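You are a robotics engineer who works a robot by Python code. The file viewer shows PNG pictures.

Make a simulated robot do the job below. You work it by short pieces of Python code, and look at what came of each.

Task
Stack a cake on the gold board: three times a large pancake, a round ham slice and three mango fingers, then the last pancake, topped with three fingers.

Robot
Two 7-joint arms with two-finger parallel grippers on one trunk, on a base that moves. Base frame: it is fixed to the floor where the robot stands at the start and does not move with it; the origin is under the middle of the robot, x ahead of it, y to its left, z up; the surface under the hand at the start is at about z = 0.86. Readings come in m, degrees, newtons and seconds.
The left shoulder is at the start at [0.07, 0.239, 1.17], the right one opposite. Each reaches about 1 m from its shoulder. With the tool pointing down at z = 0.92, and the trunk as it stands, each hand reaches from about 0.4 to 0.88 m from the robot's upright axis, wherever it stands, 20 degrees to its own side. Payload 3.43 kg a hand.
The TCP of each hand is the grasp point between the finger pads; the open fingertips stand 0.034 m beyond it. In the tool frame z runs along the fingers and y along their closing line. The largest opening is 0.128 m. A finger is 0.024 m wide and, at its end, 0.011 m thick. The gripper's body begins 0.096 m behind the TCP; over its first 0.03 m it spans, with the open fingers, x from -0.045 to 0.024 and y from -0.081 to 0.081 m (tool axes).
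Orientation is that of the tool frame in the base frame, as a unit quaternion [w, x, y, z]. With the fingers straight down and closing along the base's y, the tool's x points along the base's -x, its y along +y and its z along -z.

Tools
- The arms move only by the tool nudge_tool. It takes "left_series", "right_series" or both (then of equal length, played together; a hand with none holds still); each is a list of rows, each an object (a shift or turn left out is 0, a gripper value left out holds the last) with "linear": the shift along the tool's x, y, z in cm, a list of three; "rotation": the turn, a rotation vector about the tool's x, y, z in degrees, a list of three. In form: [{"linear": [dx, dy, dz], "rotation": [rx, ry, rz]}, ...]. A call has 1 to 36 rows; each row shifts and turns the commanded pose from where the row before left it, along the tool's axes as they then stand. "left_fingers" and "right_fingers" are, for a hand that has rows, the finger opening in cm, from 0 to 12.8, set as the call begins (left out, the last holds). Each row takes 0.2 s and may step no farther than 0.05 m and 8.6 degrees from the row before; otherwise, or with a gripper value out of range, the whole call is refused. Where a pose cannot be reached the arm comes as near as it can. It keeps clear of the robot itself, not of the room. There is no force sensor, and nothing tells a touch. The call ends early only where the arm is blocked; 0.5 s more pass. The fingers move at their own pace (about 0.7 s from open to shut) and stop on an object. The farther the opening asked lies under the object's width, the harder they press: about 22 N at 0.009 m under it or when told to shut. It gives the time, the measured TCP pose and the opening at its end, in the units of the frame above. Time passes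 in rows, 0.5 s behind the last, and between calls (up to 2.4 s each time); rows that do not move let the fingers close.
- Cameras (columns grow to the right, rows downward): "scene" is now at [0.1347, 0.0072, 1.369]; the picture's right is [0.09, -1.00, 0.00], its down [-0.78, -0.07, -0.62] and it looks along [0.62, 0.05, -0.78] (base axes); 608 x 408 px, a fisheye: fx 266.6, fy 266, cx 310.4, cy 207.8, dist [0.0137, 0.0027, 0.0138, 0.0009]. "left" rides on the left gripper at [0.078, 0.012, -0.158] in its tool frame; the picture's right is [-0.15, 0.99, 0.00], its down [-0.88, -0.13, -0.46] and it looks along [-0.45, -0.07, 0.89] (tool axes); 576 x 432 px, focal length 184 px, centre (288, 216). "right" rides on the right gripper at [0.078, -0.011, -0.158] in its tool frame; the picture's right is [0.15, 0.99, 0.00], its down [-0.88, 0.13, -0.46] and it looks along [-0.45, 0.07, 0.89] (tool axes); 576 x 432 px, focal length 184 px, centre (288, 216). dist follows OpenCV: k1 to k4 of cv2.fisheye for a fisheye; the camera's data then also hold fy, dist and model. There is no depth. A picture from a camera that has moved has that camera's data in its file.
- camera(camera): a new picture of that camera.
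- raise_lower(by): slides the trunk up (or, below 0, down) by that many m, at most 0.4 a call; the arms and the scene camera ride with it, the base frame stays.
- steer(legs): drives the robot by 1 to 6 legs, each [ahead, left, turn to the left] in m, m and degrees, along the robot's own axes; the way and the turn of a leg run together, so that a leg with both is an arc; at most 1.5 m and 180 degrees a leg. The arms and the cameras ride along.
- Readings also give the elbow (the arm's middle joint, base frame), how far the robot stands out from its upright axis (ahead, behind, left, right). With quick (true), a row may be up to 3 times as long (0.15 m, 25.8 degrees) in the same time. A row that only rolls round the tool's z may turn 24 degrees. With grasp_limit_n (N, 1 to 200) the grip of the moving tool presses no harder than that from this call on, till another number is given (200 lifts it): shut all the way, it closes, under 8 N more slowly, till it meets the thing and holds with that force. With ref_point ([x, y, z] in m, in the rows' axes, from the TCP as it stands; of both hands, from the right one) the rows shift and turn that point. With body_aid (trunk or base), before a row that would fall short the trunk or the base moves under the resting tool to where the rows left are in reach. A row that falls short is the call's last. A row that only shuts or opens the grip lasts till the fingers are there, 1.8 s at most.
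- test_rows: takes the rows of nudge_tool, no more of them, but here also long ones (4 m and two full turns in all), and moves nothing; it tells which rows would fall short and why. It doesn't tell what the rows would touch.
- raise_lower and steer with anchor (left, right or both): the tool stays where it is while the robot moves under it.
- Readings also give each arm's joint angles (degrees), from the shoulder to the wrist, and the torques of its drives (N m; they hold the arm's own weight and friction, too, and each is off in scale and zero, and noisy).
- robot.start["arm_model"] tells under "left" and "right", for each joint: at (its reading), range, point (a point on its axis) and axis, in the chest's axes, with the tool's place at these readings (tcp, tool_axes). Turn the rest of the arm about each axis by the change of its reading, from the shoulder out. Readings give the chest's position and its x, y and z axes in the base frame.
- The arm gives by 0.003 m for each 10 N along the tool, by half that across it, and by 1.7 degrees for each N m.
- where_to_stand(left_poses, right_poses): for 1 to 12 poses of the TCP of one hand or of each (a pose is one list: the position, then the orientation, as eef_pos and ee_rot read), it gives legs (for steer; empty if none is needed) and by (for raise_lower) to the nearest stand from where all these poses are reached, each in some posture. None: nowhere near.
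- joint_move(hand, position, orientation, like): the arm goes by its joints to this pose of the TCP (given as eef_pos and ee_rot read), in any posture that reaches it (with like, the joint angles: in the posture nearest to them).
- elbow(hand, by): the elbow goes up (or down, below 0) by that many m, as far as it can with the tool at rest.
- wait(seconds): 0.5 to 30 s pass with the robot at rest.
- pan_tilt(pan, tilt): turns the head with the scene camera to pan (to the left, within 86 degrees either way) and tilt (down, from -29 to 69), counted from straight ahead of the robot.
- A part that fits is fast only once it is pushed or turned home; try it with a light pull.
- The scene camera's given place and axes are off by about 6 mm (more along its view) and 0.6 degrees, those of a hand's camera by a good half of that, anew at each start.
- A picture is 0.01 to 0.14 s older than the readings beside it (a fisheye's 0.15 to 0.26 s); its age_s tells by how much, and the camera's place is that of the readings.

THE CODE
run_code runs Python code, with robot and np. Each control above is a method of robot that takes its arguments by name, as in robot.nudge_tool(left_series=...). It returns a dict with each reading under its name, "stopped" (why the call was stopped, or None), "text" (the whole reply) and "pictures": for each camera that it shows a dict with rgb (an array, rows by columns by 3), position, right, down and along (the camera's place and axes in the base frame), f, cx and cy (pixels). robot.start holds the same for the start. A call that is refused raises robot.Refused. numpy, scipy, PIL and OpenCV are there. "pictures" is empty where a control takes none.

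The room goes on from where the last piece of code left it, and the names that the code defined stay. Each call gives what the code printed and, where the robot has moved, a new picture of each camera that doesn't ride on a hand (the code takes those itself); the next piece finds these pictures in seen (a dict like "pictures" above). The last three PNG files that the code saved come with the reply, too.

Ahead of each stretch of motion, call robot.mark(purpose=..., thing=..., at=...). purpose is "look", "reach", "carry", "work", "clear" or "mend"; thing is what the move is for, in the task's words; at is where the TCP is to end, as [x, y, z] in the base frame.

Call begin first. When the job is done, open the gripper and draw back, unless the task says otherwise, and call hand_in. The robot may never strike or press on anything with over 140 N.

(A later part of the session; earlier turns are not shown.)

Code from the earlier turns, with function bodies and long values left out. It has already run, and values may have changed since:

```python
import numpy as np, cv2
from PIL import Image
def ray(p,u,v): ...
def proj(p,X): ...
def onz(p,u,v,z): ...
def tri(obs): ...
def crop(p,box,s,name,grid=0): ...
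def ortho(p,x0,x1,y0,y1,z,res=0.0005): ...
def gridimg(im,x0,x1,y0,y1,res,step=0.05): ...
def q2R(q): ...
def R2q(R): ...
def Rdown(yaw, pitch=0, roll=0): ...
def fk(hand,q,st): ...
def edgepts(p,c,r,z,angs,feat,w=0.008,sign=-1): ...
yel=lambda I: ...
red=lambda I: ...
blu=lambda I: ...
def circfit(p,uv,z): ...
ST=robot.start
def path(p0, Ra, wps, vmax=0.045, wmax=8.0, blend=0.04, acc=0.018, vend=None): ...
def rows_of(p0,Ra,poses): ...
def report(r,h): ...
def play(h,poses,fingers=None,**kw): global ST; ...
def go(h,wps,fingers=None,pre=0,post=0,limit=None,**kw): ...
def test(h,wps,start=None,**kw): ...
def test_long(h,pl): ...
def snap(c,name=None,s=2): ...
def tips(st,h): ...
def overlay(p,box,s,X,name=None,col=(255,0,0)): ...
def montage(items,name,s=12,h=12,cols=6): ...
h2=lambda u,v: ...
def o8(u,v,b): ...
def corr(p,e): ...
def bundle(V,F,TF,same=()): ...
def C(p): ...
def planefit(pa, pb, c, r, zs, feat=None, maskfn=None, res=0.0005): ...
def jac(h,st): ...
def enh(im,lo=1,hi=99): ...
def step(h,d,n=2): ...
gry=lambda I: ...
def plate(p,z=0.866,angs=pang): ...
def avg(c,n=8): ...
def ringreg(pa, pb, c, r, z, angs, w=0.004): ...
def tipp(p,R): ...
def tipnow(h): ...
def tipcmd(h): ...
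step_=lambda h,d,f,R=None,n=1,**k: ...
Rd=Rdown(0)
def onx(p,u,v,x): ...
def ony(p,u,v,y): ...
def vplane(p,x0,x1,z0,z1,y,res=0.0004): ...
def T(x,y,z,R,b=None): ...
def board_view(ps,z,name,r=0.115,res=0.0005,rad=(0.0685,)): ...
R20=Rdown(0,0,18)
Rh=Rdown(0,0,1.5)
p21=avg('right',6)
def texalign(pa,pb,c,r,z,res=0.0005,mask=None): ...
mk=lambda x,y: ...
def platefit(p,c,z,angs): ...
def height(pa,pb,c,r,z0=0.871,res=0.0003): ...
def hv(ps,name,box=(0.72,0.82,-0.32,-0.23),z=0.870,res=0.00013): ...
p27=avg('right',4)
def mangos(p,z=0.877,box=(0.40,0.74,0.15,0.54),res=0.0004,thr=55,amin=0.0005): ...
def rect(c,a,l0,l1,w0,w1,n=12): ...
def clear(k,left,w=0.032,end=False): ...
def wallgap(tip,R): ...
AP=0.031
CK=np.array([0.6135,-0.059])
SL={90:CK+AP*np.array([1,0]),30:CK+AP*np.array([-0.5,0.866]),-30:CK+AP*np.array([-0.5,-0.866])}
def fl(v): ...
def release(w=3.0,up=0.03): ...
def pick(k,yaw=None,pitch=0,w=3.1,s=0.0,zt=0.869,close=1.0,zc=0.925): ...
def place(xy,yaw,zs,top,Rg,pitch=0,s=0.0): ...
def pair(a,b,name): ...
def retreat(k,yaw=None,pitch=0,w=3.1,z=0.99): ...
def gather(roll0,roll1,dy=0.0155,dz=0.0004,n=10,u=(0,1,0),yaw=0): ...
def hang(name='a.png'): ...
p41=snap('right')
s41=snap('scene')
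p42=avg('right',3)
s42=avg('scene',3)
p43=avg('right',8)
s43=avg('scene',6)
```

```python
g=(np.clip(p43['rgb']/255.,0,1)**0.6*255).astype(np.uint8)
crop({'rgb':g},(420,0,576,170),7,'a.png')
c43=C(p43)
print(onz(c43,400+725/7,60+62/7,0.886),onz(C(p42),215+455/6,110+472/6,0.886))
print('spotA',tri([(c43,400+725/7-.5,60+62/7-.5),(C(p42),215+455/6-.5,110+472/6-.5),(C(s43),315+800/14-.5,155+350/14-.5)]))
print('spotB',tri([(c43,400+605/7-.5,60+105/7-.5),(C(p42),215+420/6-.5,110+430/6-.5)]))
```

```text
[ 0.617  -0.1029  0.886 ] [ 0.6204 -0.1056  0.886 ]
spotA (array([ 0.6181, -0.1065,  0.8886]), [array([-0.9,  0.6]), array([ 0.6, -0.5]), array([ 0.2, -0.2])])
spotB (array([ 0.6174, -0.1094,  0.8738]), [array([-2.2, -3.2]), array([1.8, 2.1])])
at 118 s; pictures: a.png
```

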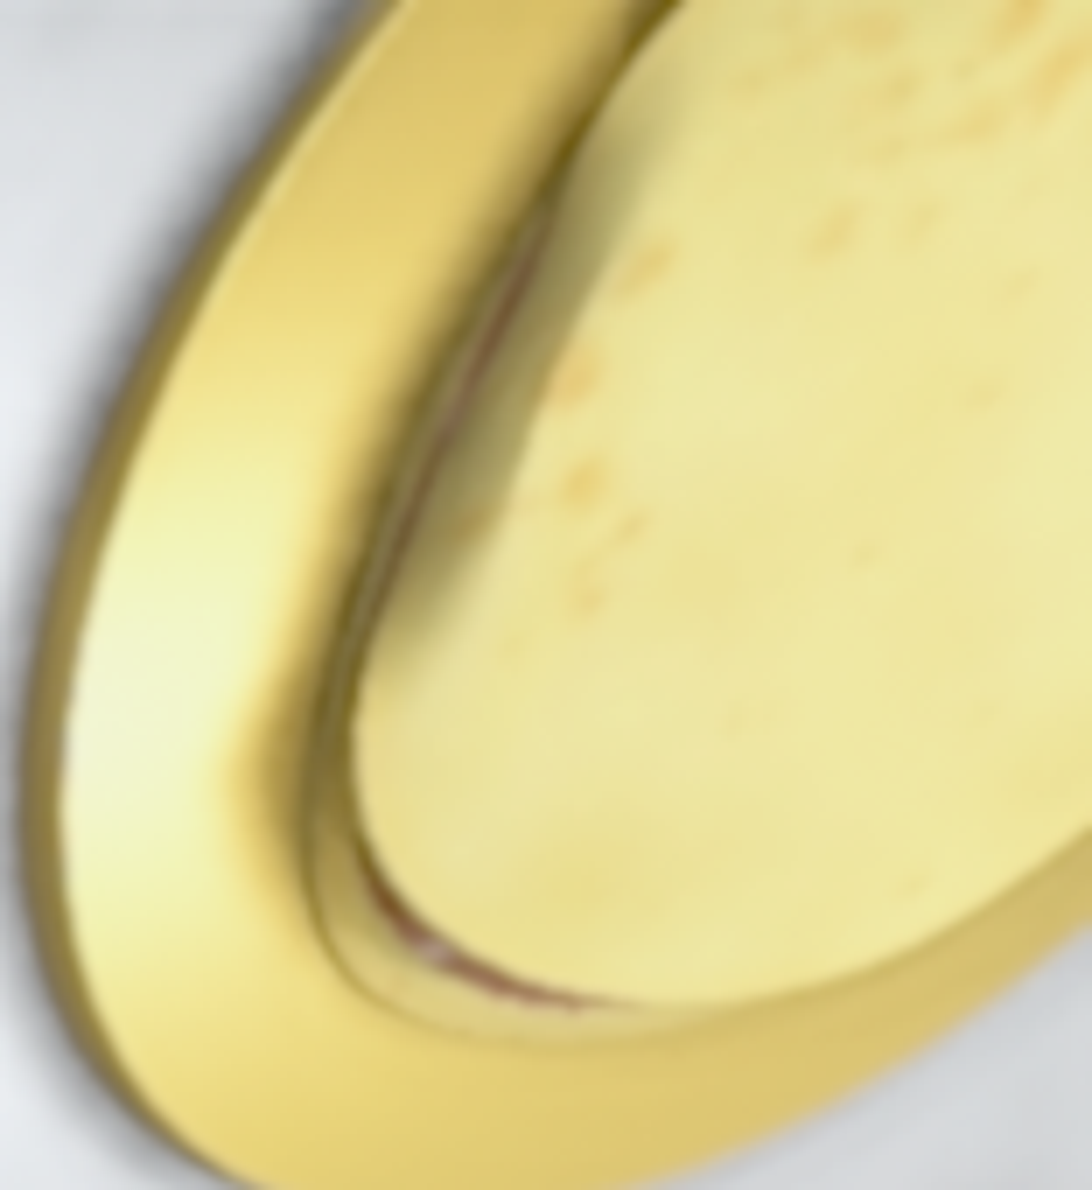

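```python
robot.mark(purpose='reach',thing='round ham slice',at=[0.767,-0.277,0.902])
t0=np.array(ST['right_joint torques'])
r=go('right',[T(0.767,-0.276,0.8677,Rh)],vmax=0.012,acc=0.008,vend=0.0015)
print(tipnow('right'),np.array(ST['right_joint torques'])-t0)
p44=avg('right',4); hv([p43,p44],'a.png',z=0.869)
```

```text
right t 119.3 stop None pos [ 0.7665 -0.2776  0.9052] err mm [-0.5 -0.7  3.5] rot err [-0.01 -0.    0.11] grip 0.036
   q [87.4, 30.4, -89.2, 61.0, -90.5, 87.5, -149.5] tau [30.62, -0.24, 4.29, 2.9, 0.19, -0.28, 0.14] elbow [0.4542, -0.4296, 1.1565] chest [0.0056, 0.0006, 1.171]
[ 0.7665 -0.2767  0.8712] [-1.63  1.41 -1.33  1.6  -0.12 -0.1   0.08]
at 119 s; pictures: scene, a.png
```

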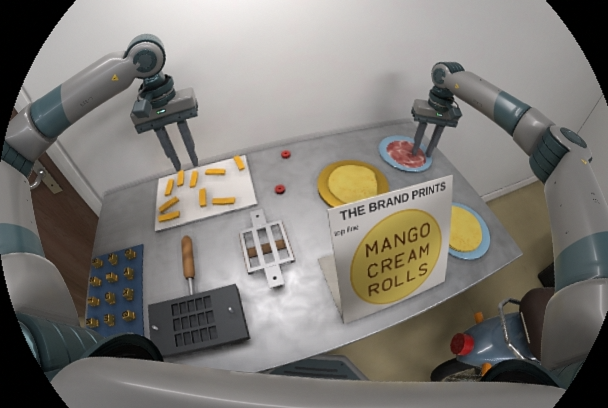

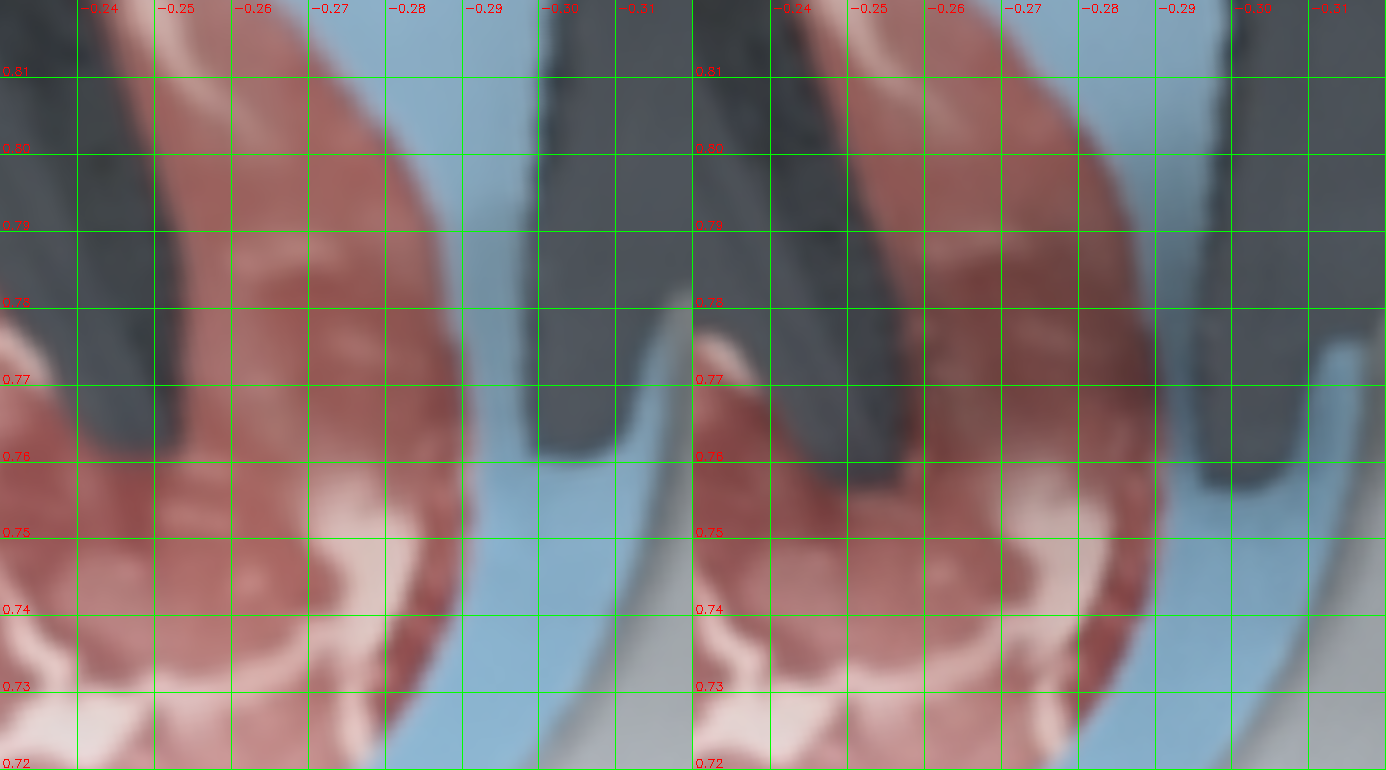

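```python
r=gather(1.7,3.2,dy=0.017,dz=0.0005,n=11)
print(tipnow('right'))
p45=avg('right',4); hv([p44,p45],'a.png',z=0.869); crop(p45,(235,130,385,260),6,'b.png')
```

```text
right t 122.0 stop None pos [ 0.7667 -0.2612  0.9043] err mm [-0.3 -0.3  2.2] rot err [-0.11  0.    0.  ] grip 0.0032
   q [87.0, 29.5, -88.4, 60.9, -89.7, 87.0, -148.7] tau [29.41, -0.87, 4.66, 2.44, 0.5, -0.22, 0.13] elbow [0.4562, -0.424, 1.1494] chest [0.0054, 0.0007, 1.1709]
[ 0.7667 -0.2594  0.8703]
at 122 s; pictures: scene, a.png, b.png
```

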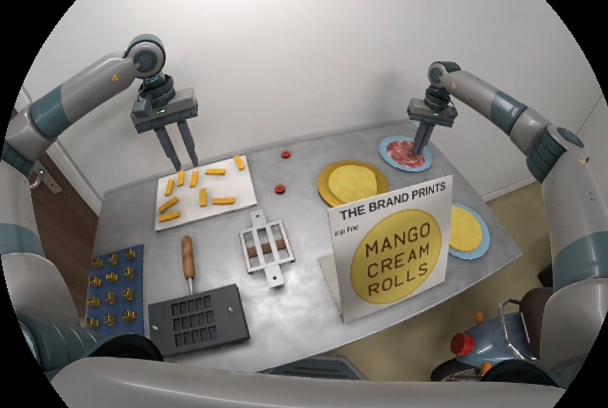

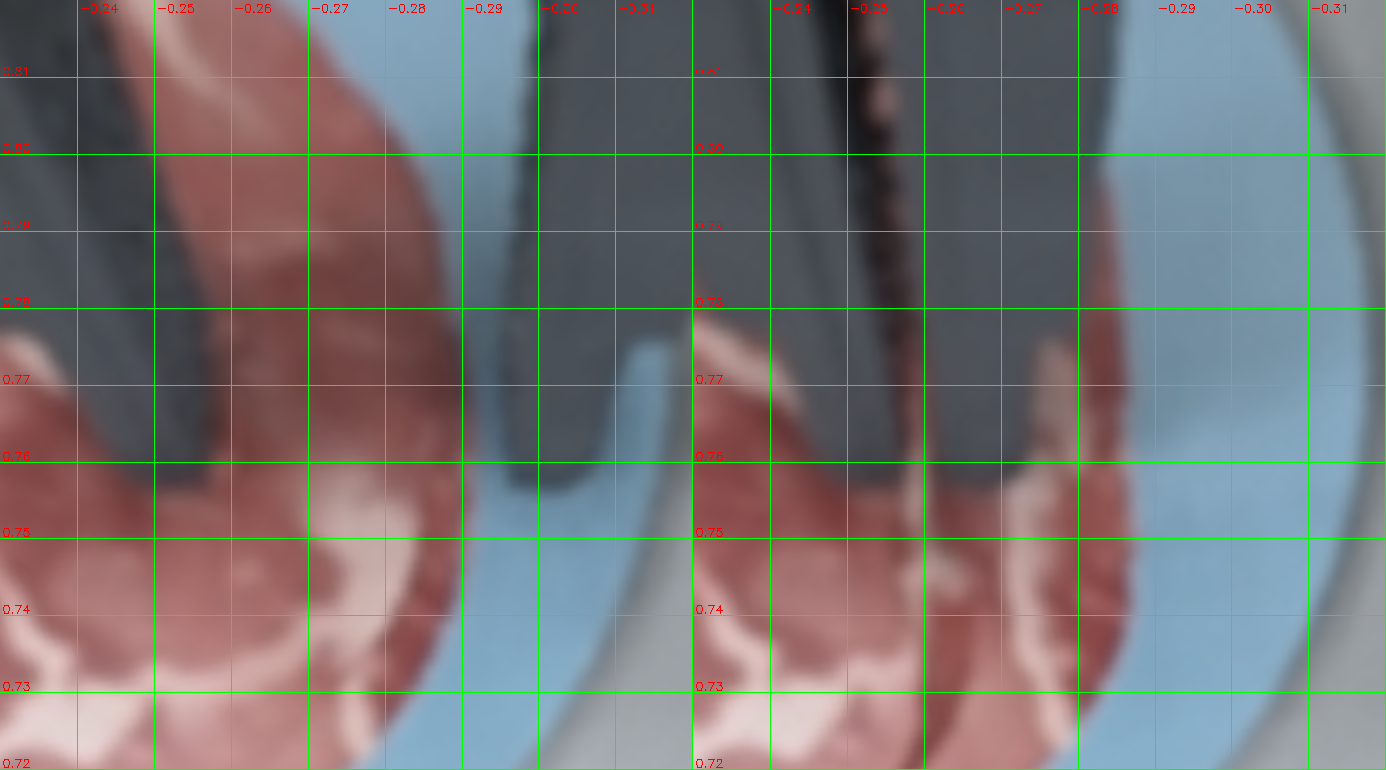

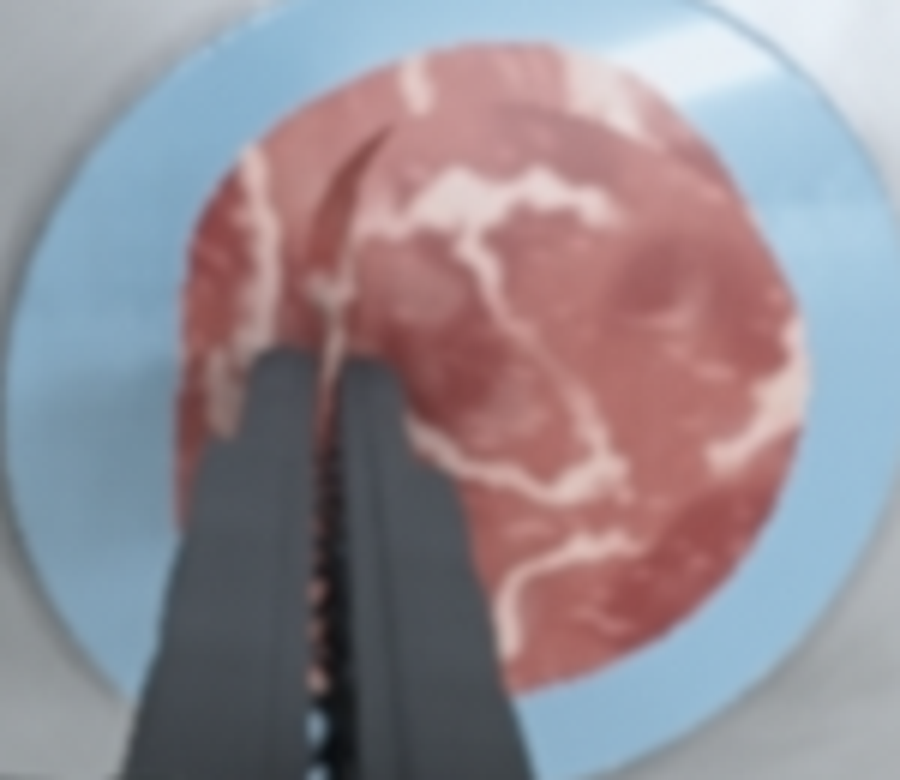

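```python
robot.mark(purpose='carry',thing='round ham slice',at=[0.614,-0.10,0.935])
t=tipcmd('right')
r=go('right',[T(t[0],t[1]+0.007,t[2]+0.035,Rd,0.03),T(0.767,-0.236,0.945,Rd)],pre=1,acc=0.005,vmax=0.018)
p46=avg('right',2); crop(p46,(215,110,385,240),6,'a.png'); s46=avg('scene',2); crop(s46,(370,110,450,185),11,'b.png')
```

```text
right t 124.0 stop None pos [ 0.7655 -0.237   0.9789] err mm [-1.5 -1.  -0.1] rot err [ 0.    0.   -0.11] grip 0.0032
   q [93.2, 26.7, -88.3, 61.6, -89.2, 93.9, -145.0] tau [32.55, -1.54, 5.5, 2.43, 0.4, -0.02, 0.13] elbow [0.4655, -0.4024, 1.1917] chest [0.0059, 0.0007, 1.1709]
at 124 s; pictures: scene, a.png, b.png
```

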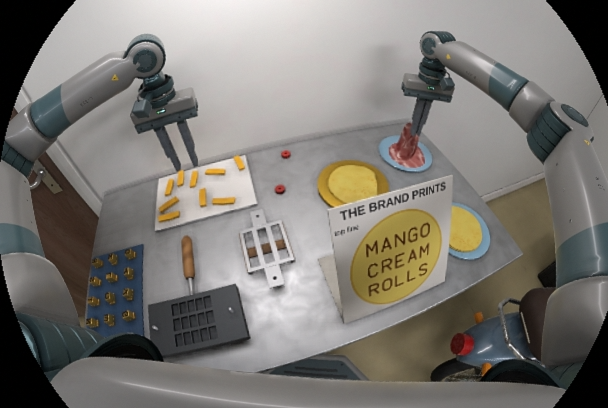

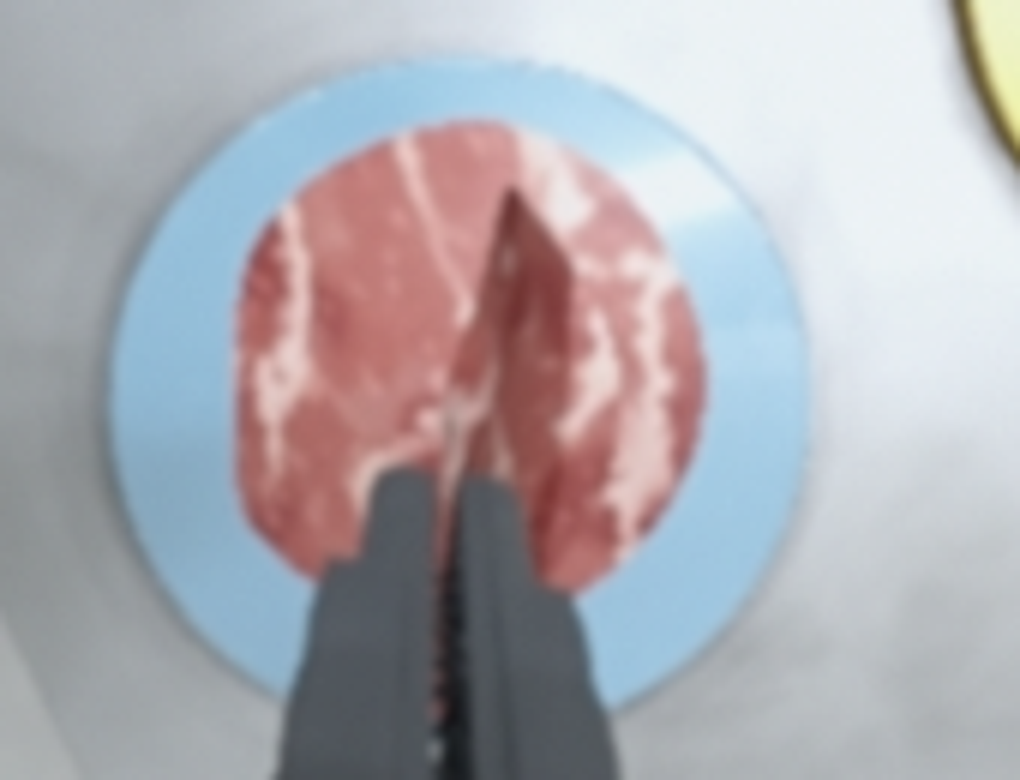

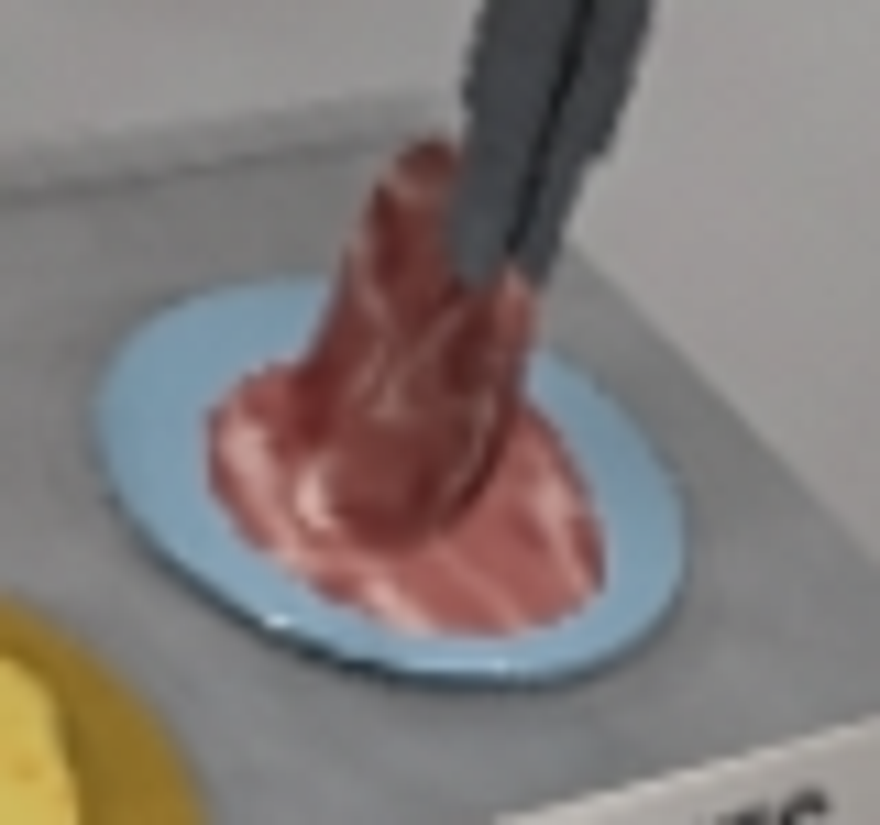

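```python
wp=[T(0.762,-0.222,1.005,Rd,0.04),T(0.62,-0.06,1.018,Rd,0.08),T(0.612,0.008,1.0,Rd)]
r=go('right',wp,vmax=0.028,acc=0.007)
p47,s47,l47=hang()
```

```text
right t 127.5 stop None pos [0.6127 0.0078 1.034 ] err mm [ 0.7 -0.2  0. ] rot err [-0.11  0.   -0.11] grip 0.0032
   q [98.7, 13.6, -86.8, 88.2, -82.0, 95.4, -104.8] tau [28.32, -0.59, 6.18, 0.88, 0.26, -0.31, 0.1] elbow [0.4886, -0.3101, 1.239] chest [0.005, 0.0021, 1.1691]
at 128 s; pictures: scene, a.png
```

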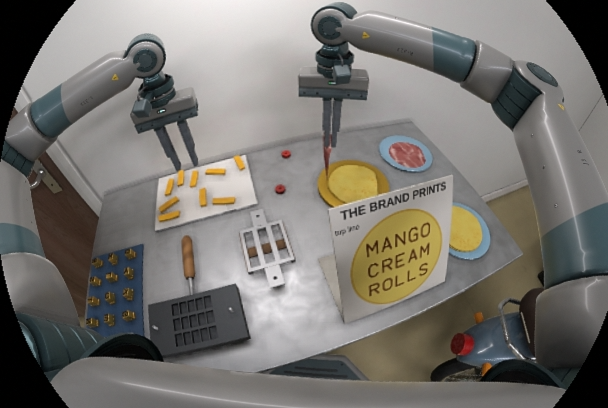

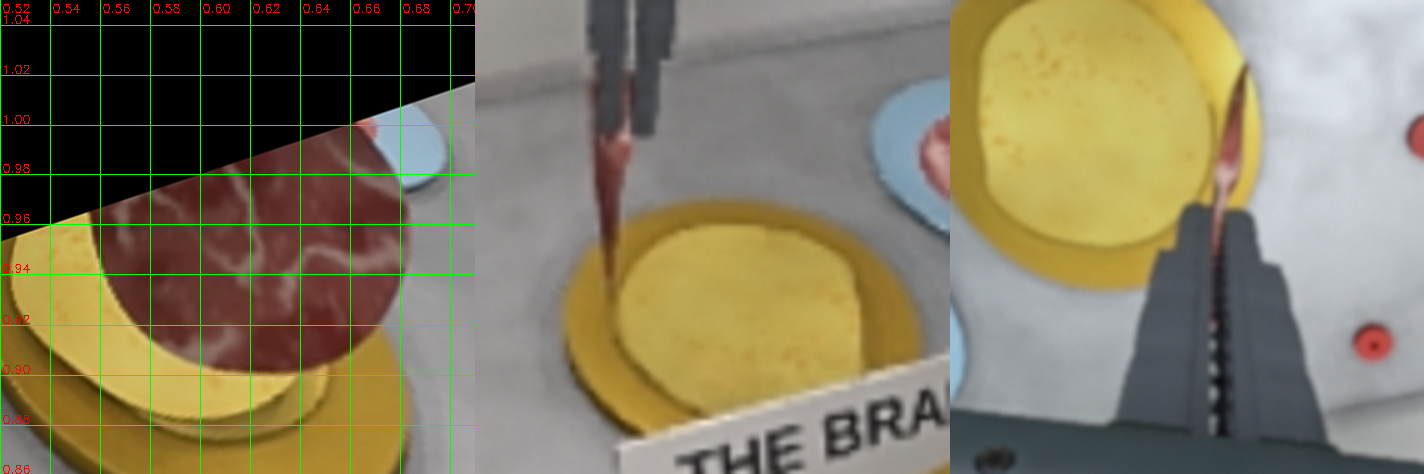

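```python
Rn=Rdown(0,0,-18)
wp=[T(0.606,0.002,0.984,Rd,0.008),T(0.606,-0.014,0.970,Rd,0.015),T(0.606,-0.066,0.922,Rdown(0,0,-8),0.02),T(0.606,-0.088,0.904,Rn)]
r=go('right',wp,vmax=0.014,acc=0.006,vend=0.004)
p48=snap('right'); s48=snap('scene'); board_view([p48,s48],0.886,'a.png',res=0.00035,rad=(0.0625,)); crop(p48,(165,110,385,270),5,'c.png')
```

```text
right t 131.5 stop None pos [ 0.6069 -0.0786  0.9363] err mm [ 0.9 -1.1 -0. ] rot err [-0.06 -0.02 -0.11] grip 0.0032
   q [94.7, 15.6, -97.8, 92.6, -90.3, 100.7, -103.6] tau [29.29, -0.81, 6.17, 1.5, 0.28, 0.33, -0.04] elbow [0.4907, -0.3242, 1.1995] chest [0.005, 0.0019, 1.1691]
at 131 s; pictures: scene, a.png, c.png
```

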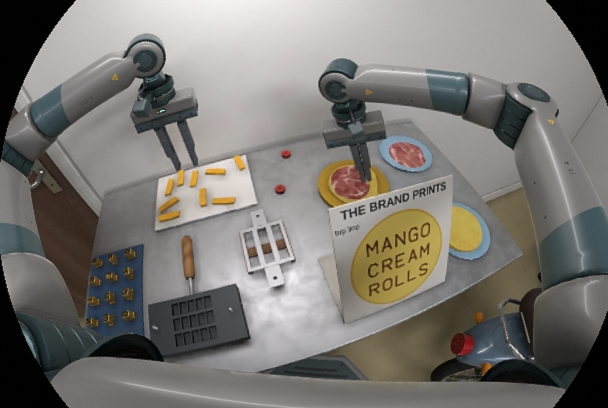

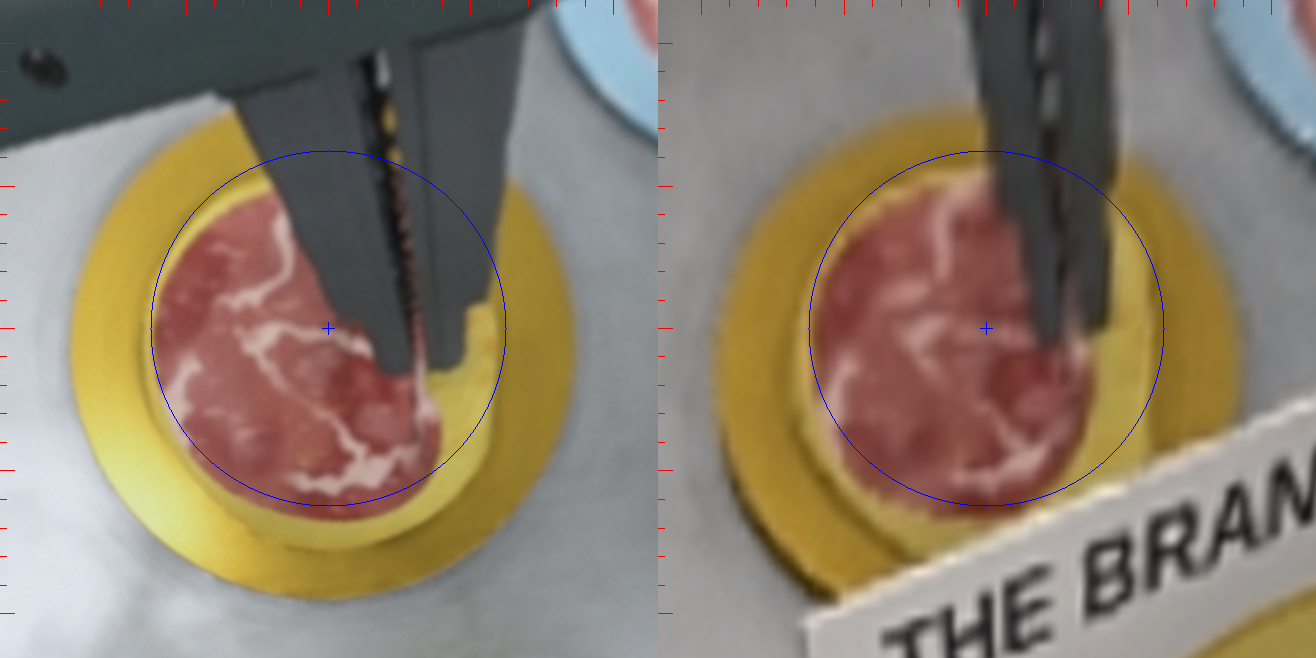

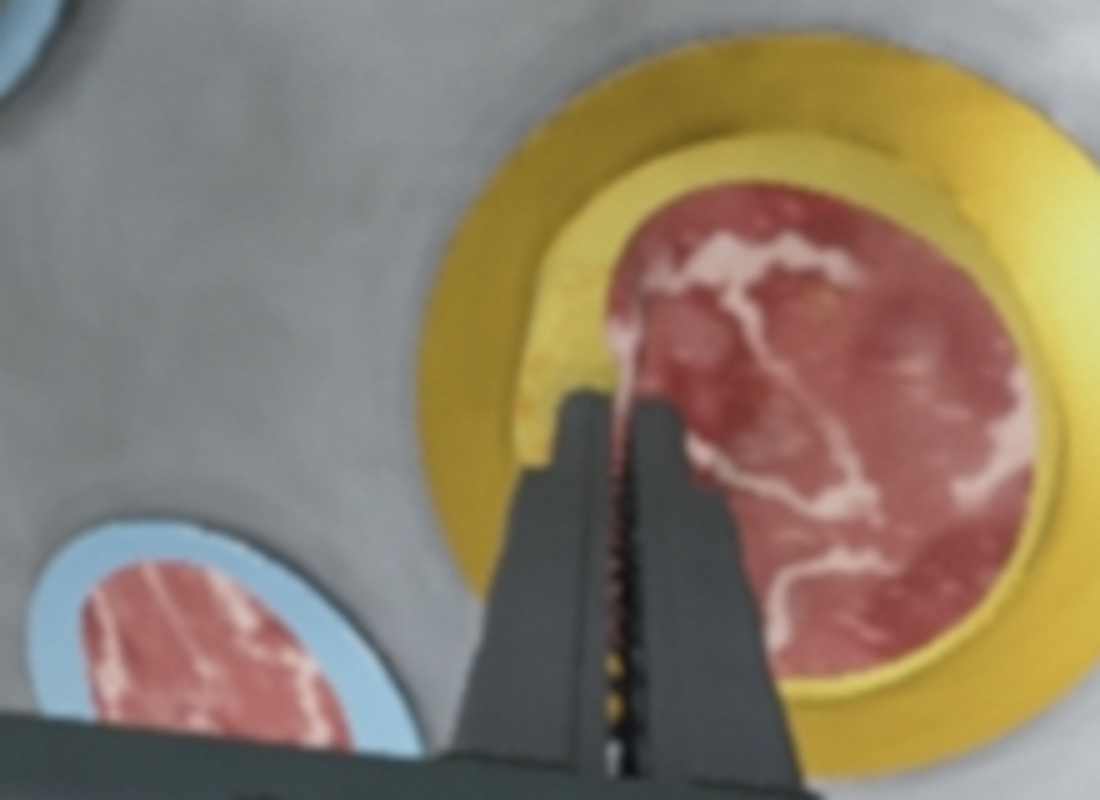

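```python
robot.mark(purpose='clear',thing='round ham slice',at=[0.608,-0.10,0.97])
r=go('right',[T(0.607,-0.104,0.936,Rdown(0,0,-10))],fingers=2.8,pre=1,limit=200,vmax=0.02,acc=0.008)
p49=avg('right',3); s49=avg('scene',3); board_view([p49,s49],0.886,'a.png',res=0.00035,rad=(0.0625,)); crop(p49,(175,110,385,260),6,'b.png')
```

```text
right t 133.7 stop None pos [ 0.606  -0.0991  0.9683] err mm [-1.  -1.  -1.2] rot err [-0.1   0.1  -0.12] grip 0.0277
   q [95.9, 22.3, -93.3, 96.2, -87.6, 98.0, -106.5] tau [30.05, 0.55, 5.79, 1.84, 0.17, 0.09, -0.02] elbow [0.4759, -0.3723, 1.2108] chest [0.005, 0.0017, 1.1691]
at 134 s; pictures: scene, a.png, b.png
```

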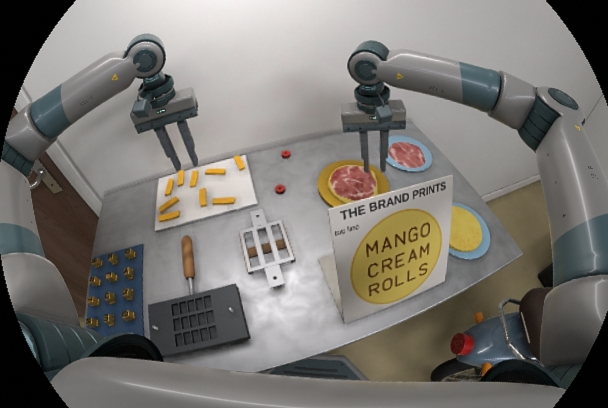

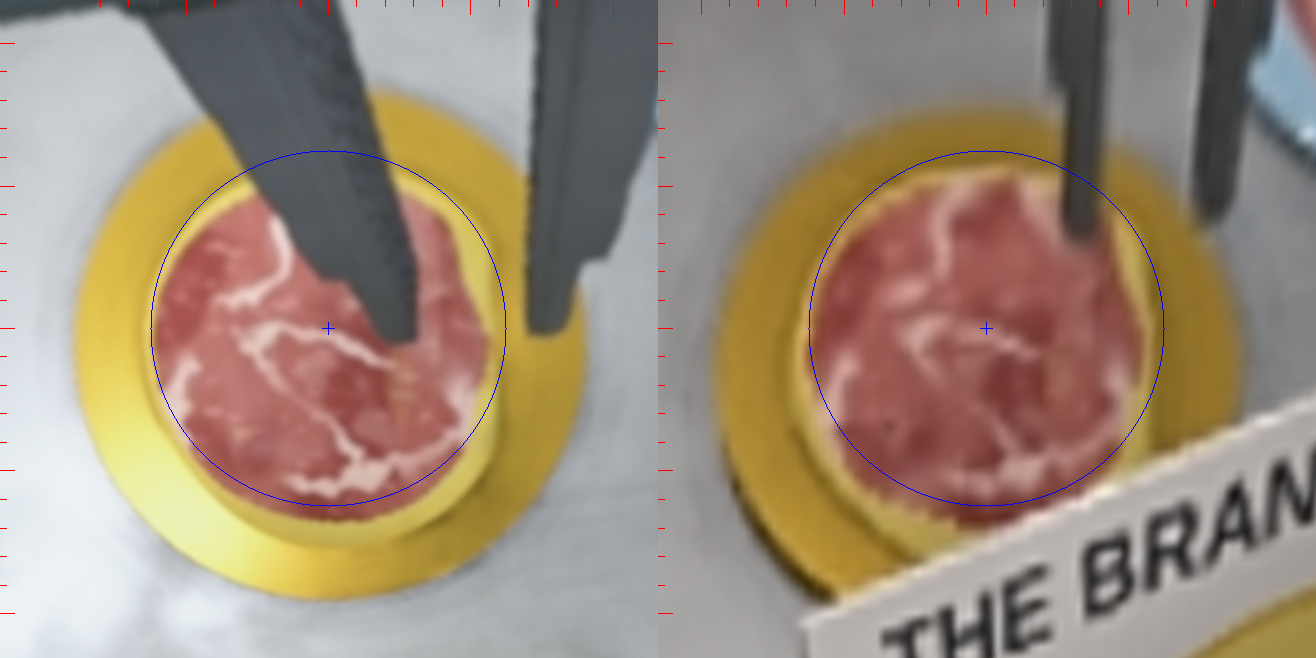

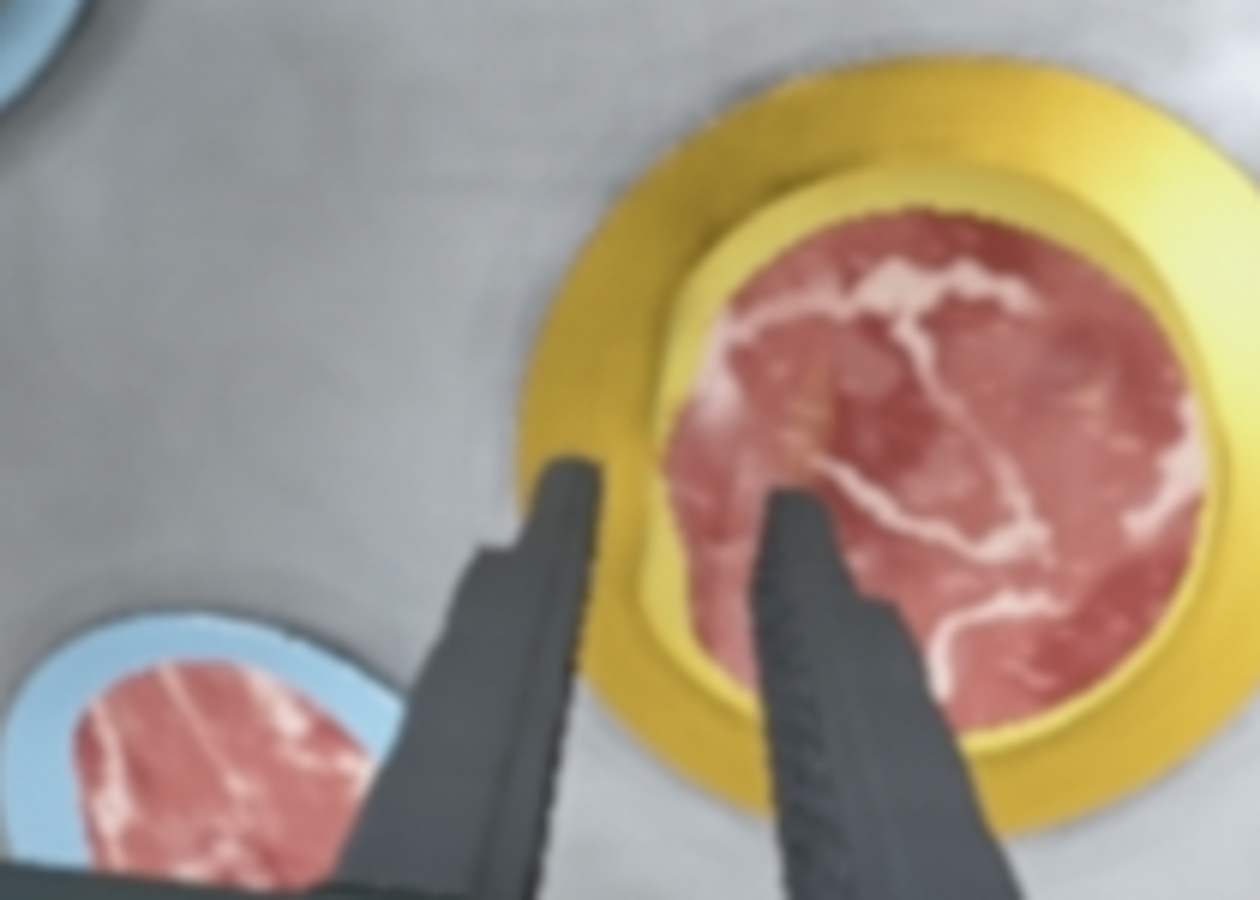

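```python
robot.mark(purpose='clear',thing='round ham slice',at=[0.497,-0.384,0.94])
r=go('right',[T(0.61,-0.33,0.945,Rdown(0,0,2),0.09),T(0.497,-0.383,0.90,Rdown(0,0,2.5))],fingers=3.6,vmax=0.04,acc=0.012)
s50=avg('scene',4); l50=avg('left',3); p50=avg('right',3)
for c in [SL[90]+[-0.005,0.02],SL[30],SL[-30],CK+[0,0.01]]:
    print(c,[height(p49,q,c,0.013,0.886) for q in (l50,s50)], height(s50,l50,c,0.016,0.886))
print(mangos(l50,z=0.8755))
hv([p50],'b.png',box=(0.41,0.59,-0.435,-0.25),z=0.871,res=0.0002)
board_view([s50,l50],0.886,'a.png',res=0.00035,rad=(0.0625,))
```

```text
right t 137.1 stop None pos [ 0.4976 -0.3862  0.9335] err mm [ 0.6 -1.7 -0.5] rot err [-0.09 -0.12  0.11] grip 0.0357
   q [91.1, 69.7, -91.2, 119.3, -88.4, 87.7, -130.5] tau [17.66, -0.98, 6.25, 2.44, 0.17, -0.21, 0.09] elbow [0.249, -0.6306, 1.1735] chest [0.0035, -0.0005, 1.1697]
[ 0.6395 -0.039 ] [(np.float64(891.07), array([ 2.3, -6.7]), np.float32(0.89)), (np.float64(888.37), array([1.8, 0.1]), np.float32(0.4))] (np.float64(890.4), array([ 0.2, -5.7]), np.float32(0.55))
[ 0.598  -0.0322] [(np.float64(886.0), array([-0.1, -0. ]), np.float32(1.67)), (np.float64(887.13), array([ 0.5, -0.9]), np.float32(0.39))] (np.float64(889.67), array([ 1. , -5.3]), np.float32(0.67))
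[ 0.598  -0.0858] [(np.float64(890.5), array([ 2. , -5.7]), np.float32(0.31)), (np.float64(888.06), array([1.7, 0.6]), np.float32(0.59))] (np.float64(890.62), array([ 0.2, -6.4]), np.float32(0.61))
[ 0.6135 -0.049 ] [(np.float64(890.4), array([ 1.8, -5.8]), np.float32(0.2)), (np.float64(887.34), array([ 0.9, -0.4]), np.float32(0.54))] (np.float64(889.87), array([ 0.8, -5.4]), np.float32(0.52))
[[  0.6672   0.2564  22.2281   0.0411   0.0181]
 [  0.6347   0.3401  94.2524   0.028    0.0201]
 [  0.6144   0.3811  22.3671   0.0475   0.0115]
 [  0.5695   0.4505  13.8747   0.0597   0.0195]
 [  0.5386   0.3297  22.3162   0.0591   0.0186]
 [  0.5306   0.2674  97.1976   0.0588   0.0184]
 [  0.508    0.4247 -40.8975   0.0591   0.0194]
 [  0.4689   0.4059 112.0624   0.0595   0.019 ]]
at 137 s; pictures: scene, b.png, a.png
```

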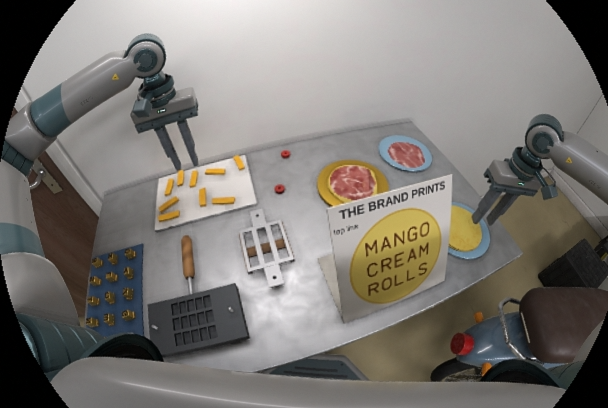

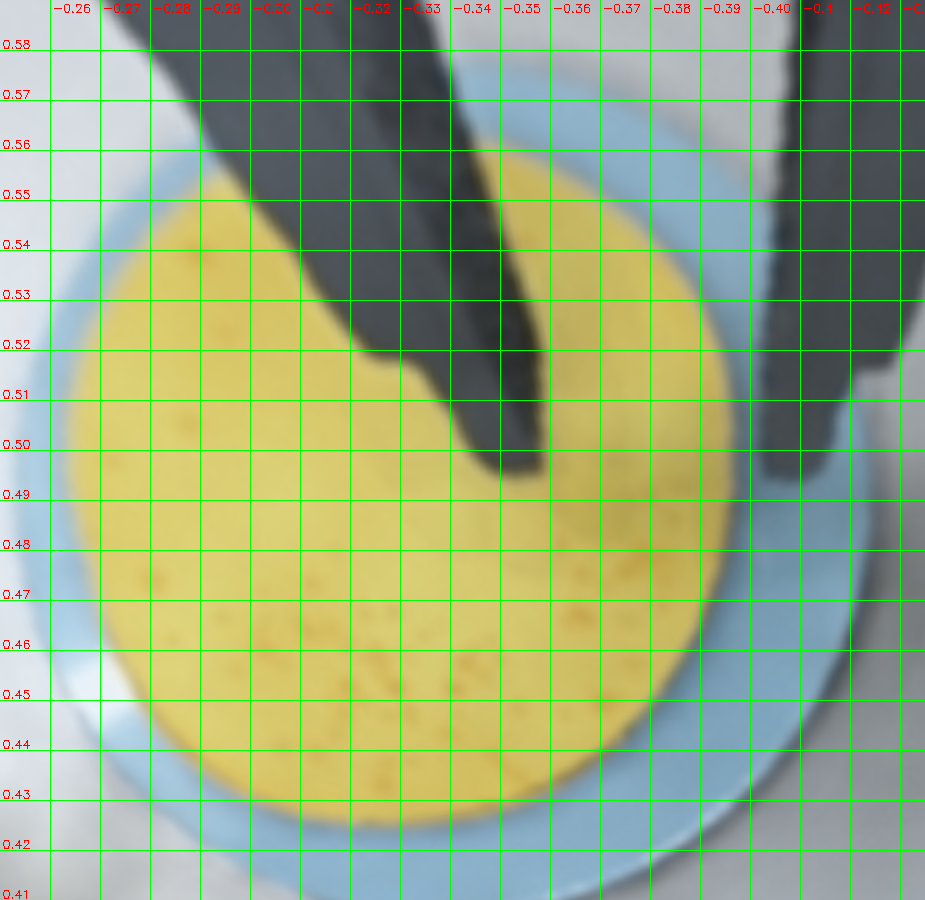

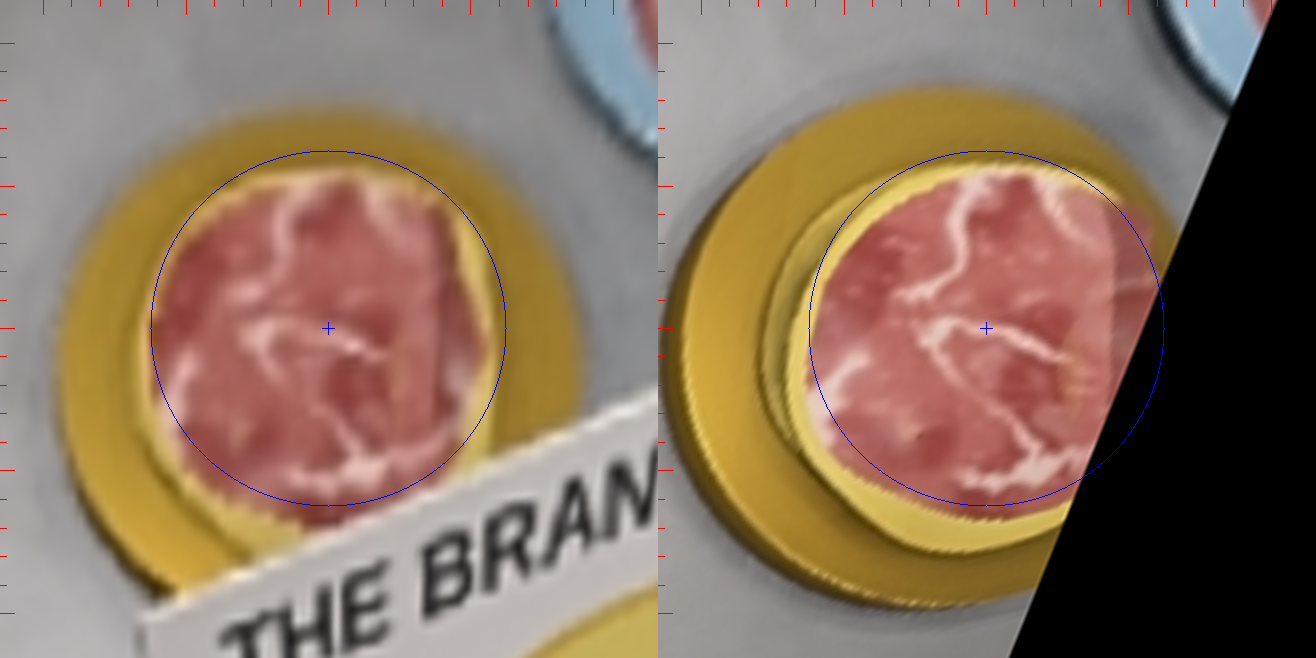

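```python
CK=np.array([0.613,-0.0575])
SL={90:CK+AP*np.array([1,0]),30:CK+AP*np.array([-0.5,0.866]),-30:CK+AP*np.array([-0.5,-0.866])}
a,top,Rg=pick(6)
assert 0.014<ST['left_grip_width']<0.023
b=place(SL[30],30,0.889,top+[0,0,0.01],Rg)
pair(a,b,'a.png'); crop(b,(190,120,350,260),7,'b.png')
```

```text
left t 138.9 stop None pos [0.5355 0.3289 0.9042] err mm [-0.8 -0.6  1.2] rot err [-0.02  0.11  0.23] grip 0.0313
   q [89.0, 59.3, -92.8, 115.4, -92.2, 86.7, -101.2] tau [21.7, -0.33, 8.71, 0.16, -0.2, 0.04, -0.08] elbow [0.3162, 0.5907, 1.1627] chest [0.0037, 0.001, 1.1679]
left t 140.3 stop None pos [0.5353 0.3291 0.9043] err mm [-1.  -0.4  1.3] rot err [0.07 0.25 0.23] grip 0.0183
   q [89.0, 59.2, -92.8, 115.3, -92.1, 86.9, -101.3] tau [20.48, -1.07, 7.97, 0.59, 0.17, -0.07, -0.1] elbow [0.3162, 0.5907, 1.1627] chest [0.0036, 0.0009, 1.1679]
left t 144.0 stop None pos [ 0.5953 -0.0305  0.9228] err mm [-2.2  0.2 -0.2] rot err [-0.02 -0.36 -0.2 ] grip 0.0183
   q [90.1, 11.9, -91.6, 91.3, -90.4, 88.2, -70.8] tau [31.37, 0.48, 8.84, 0.34, -0.2, 0.06, 0.0] elbow [0.4966, 0.2955, 1.1712] chest [0.0046, -0.001, 1.1718]
tip [ 0.5955 -0.0305  0.8888]
at 144 s; pictures: scene, a.png, b.png
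```

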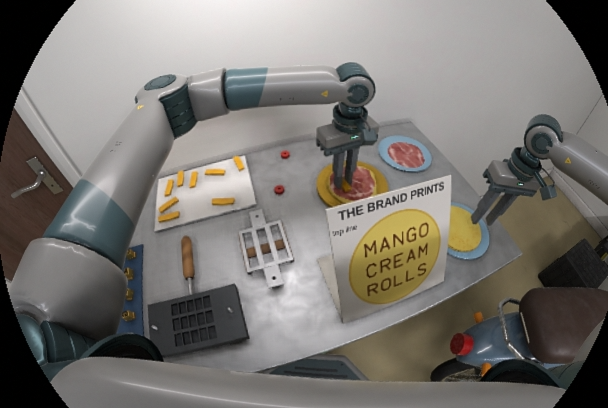

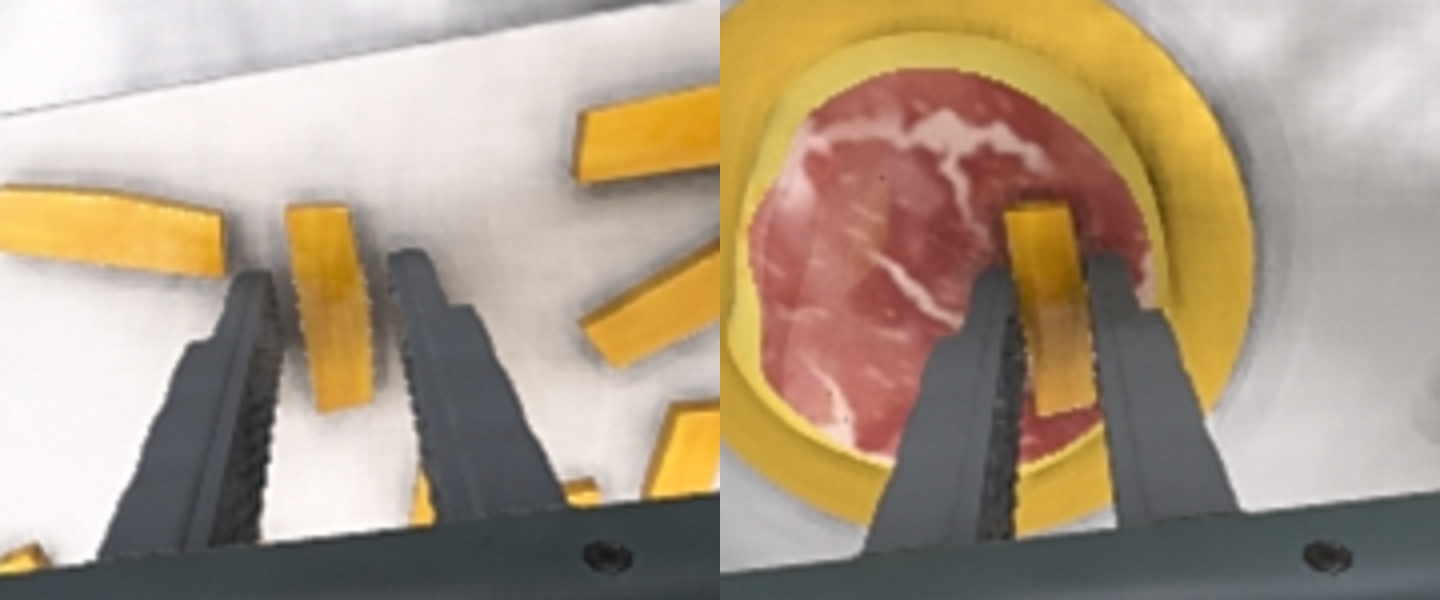

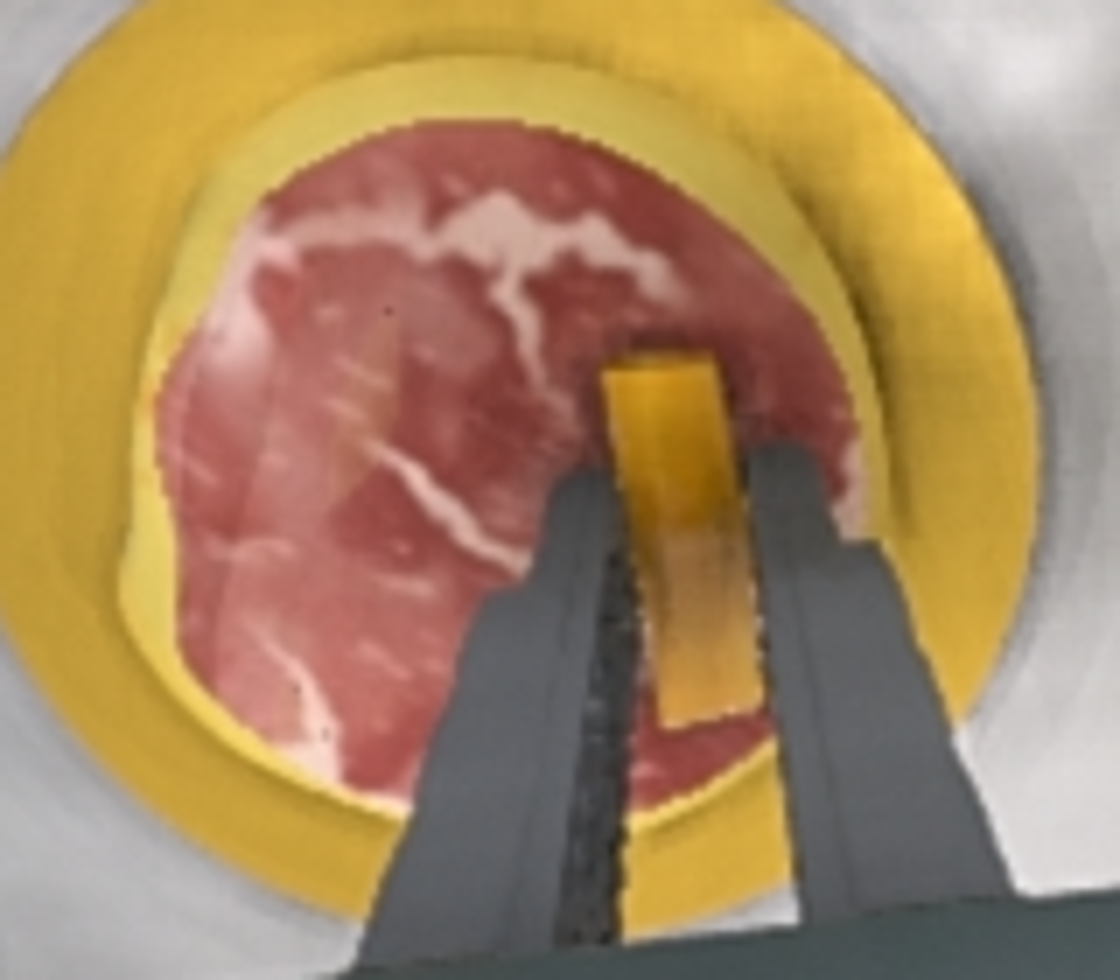

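```python
release()
a,top,Rg=pick(5,zc=0.93)
assert 0.014<ST['left_grip_width']<0.023
b=place(SL[90],90,0.889,top+[0,0,0.01],Rg)
pair(a,b,'a.png')
```

```text
left t 145.7 stop None pos [ 0.5963 -0.031   0.9526] err mm [-1.2 -0.3 -0.4] rot err [ 0.06 -0.22  0.27] grip 0.0302
   q [92.3, 11.9, -90.1, 91.2, -88.2, 90.2, -70.3] tau [30.81, 0.11, 8.98, 0.9, 0.01, 0.06, -0.17] elbow [0.4986, 0.2928, 1.1895] chest [0.0046, -0.001, 1.1718]
left t 149.0 stop None pos [0.5263 0.268  0.9033] err mm [-1.9  0.4  0.3] rot err [ 0.01 -0.16  0.22] grip 0.0302
   q [89.5, 52.9, -94.2, 118.6, -92.7, 86.0, -17.0] tau [24.01, -0.07, 8.0, 0.96, -0.14, 0.01, -0.06] elbow [0.3539, 0.5591, 1.1659] chest [0.0035, -0.0007, 1.1715]
left t 150.5 stop None pos [0.5268 0.2676 0.9033] err mm [-1.4  0.   0.3] rot err [-0.09  0.08  0.22] grip 0.0183
   q [89.5, 52.7, -94.1, 118.4, -92.5, 86.1, -17.1] tau [22.79, -0.27, 7.68, 0.63, 0.02, -0.08, -0.05] elbow [0.3583, 0.5614, 1.1678] chest [0.0035, -0.0008, 1.1715]
left t 153.8 stop None pos [ 0.6439 -0.057   0.9239] err mm [-0.1  0.5  0.9] rot err [-0.   -0.16  0.49] grip 0.0183
   q [90.6, 6.3, -92.3, 77.8, -89.3, 87.6, -18.1] tau [32.16, -0.72, 7.68, 0.16, -0.16, -0.07, -0.16] elbow [0.4956, 0.2543, 1.1761] chest [0.0042, -0.0018, 1.1702]
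tip [ 0.644  -0.057   0.8899]
at 154 s; pictures: scene, a.png
```

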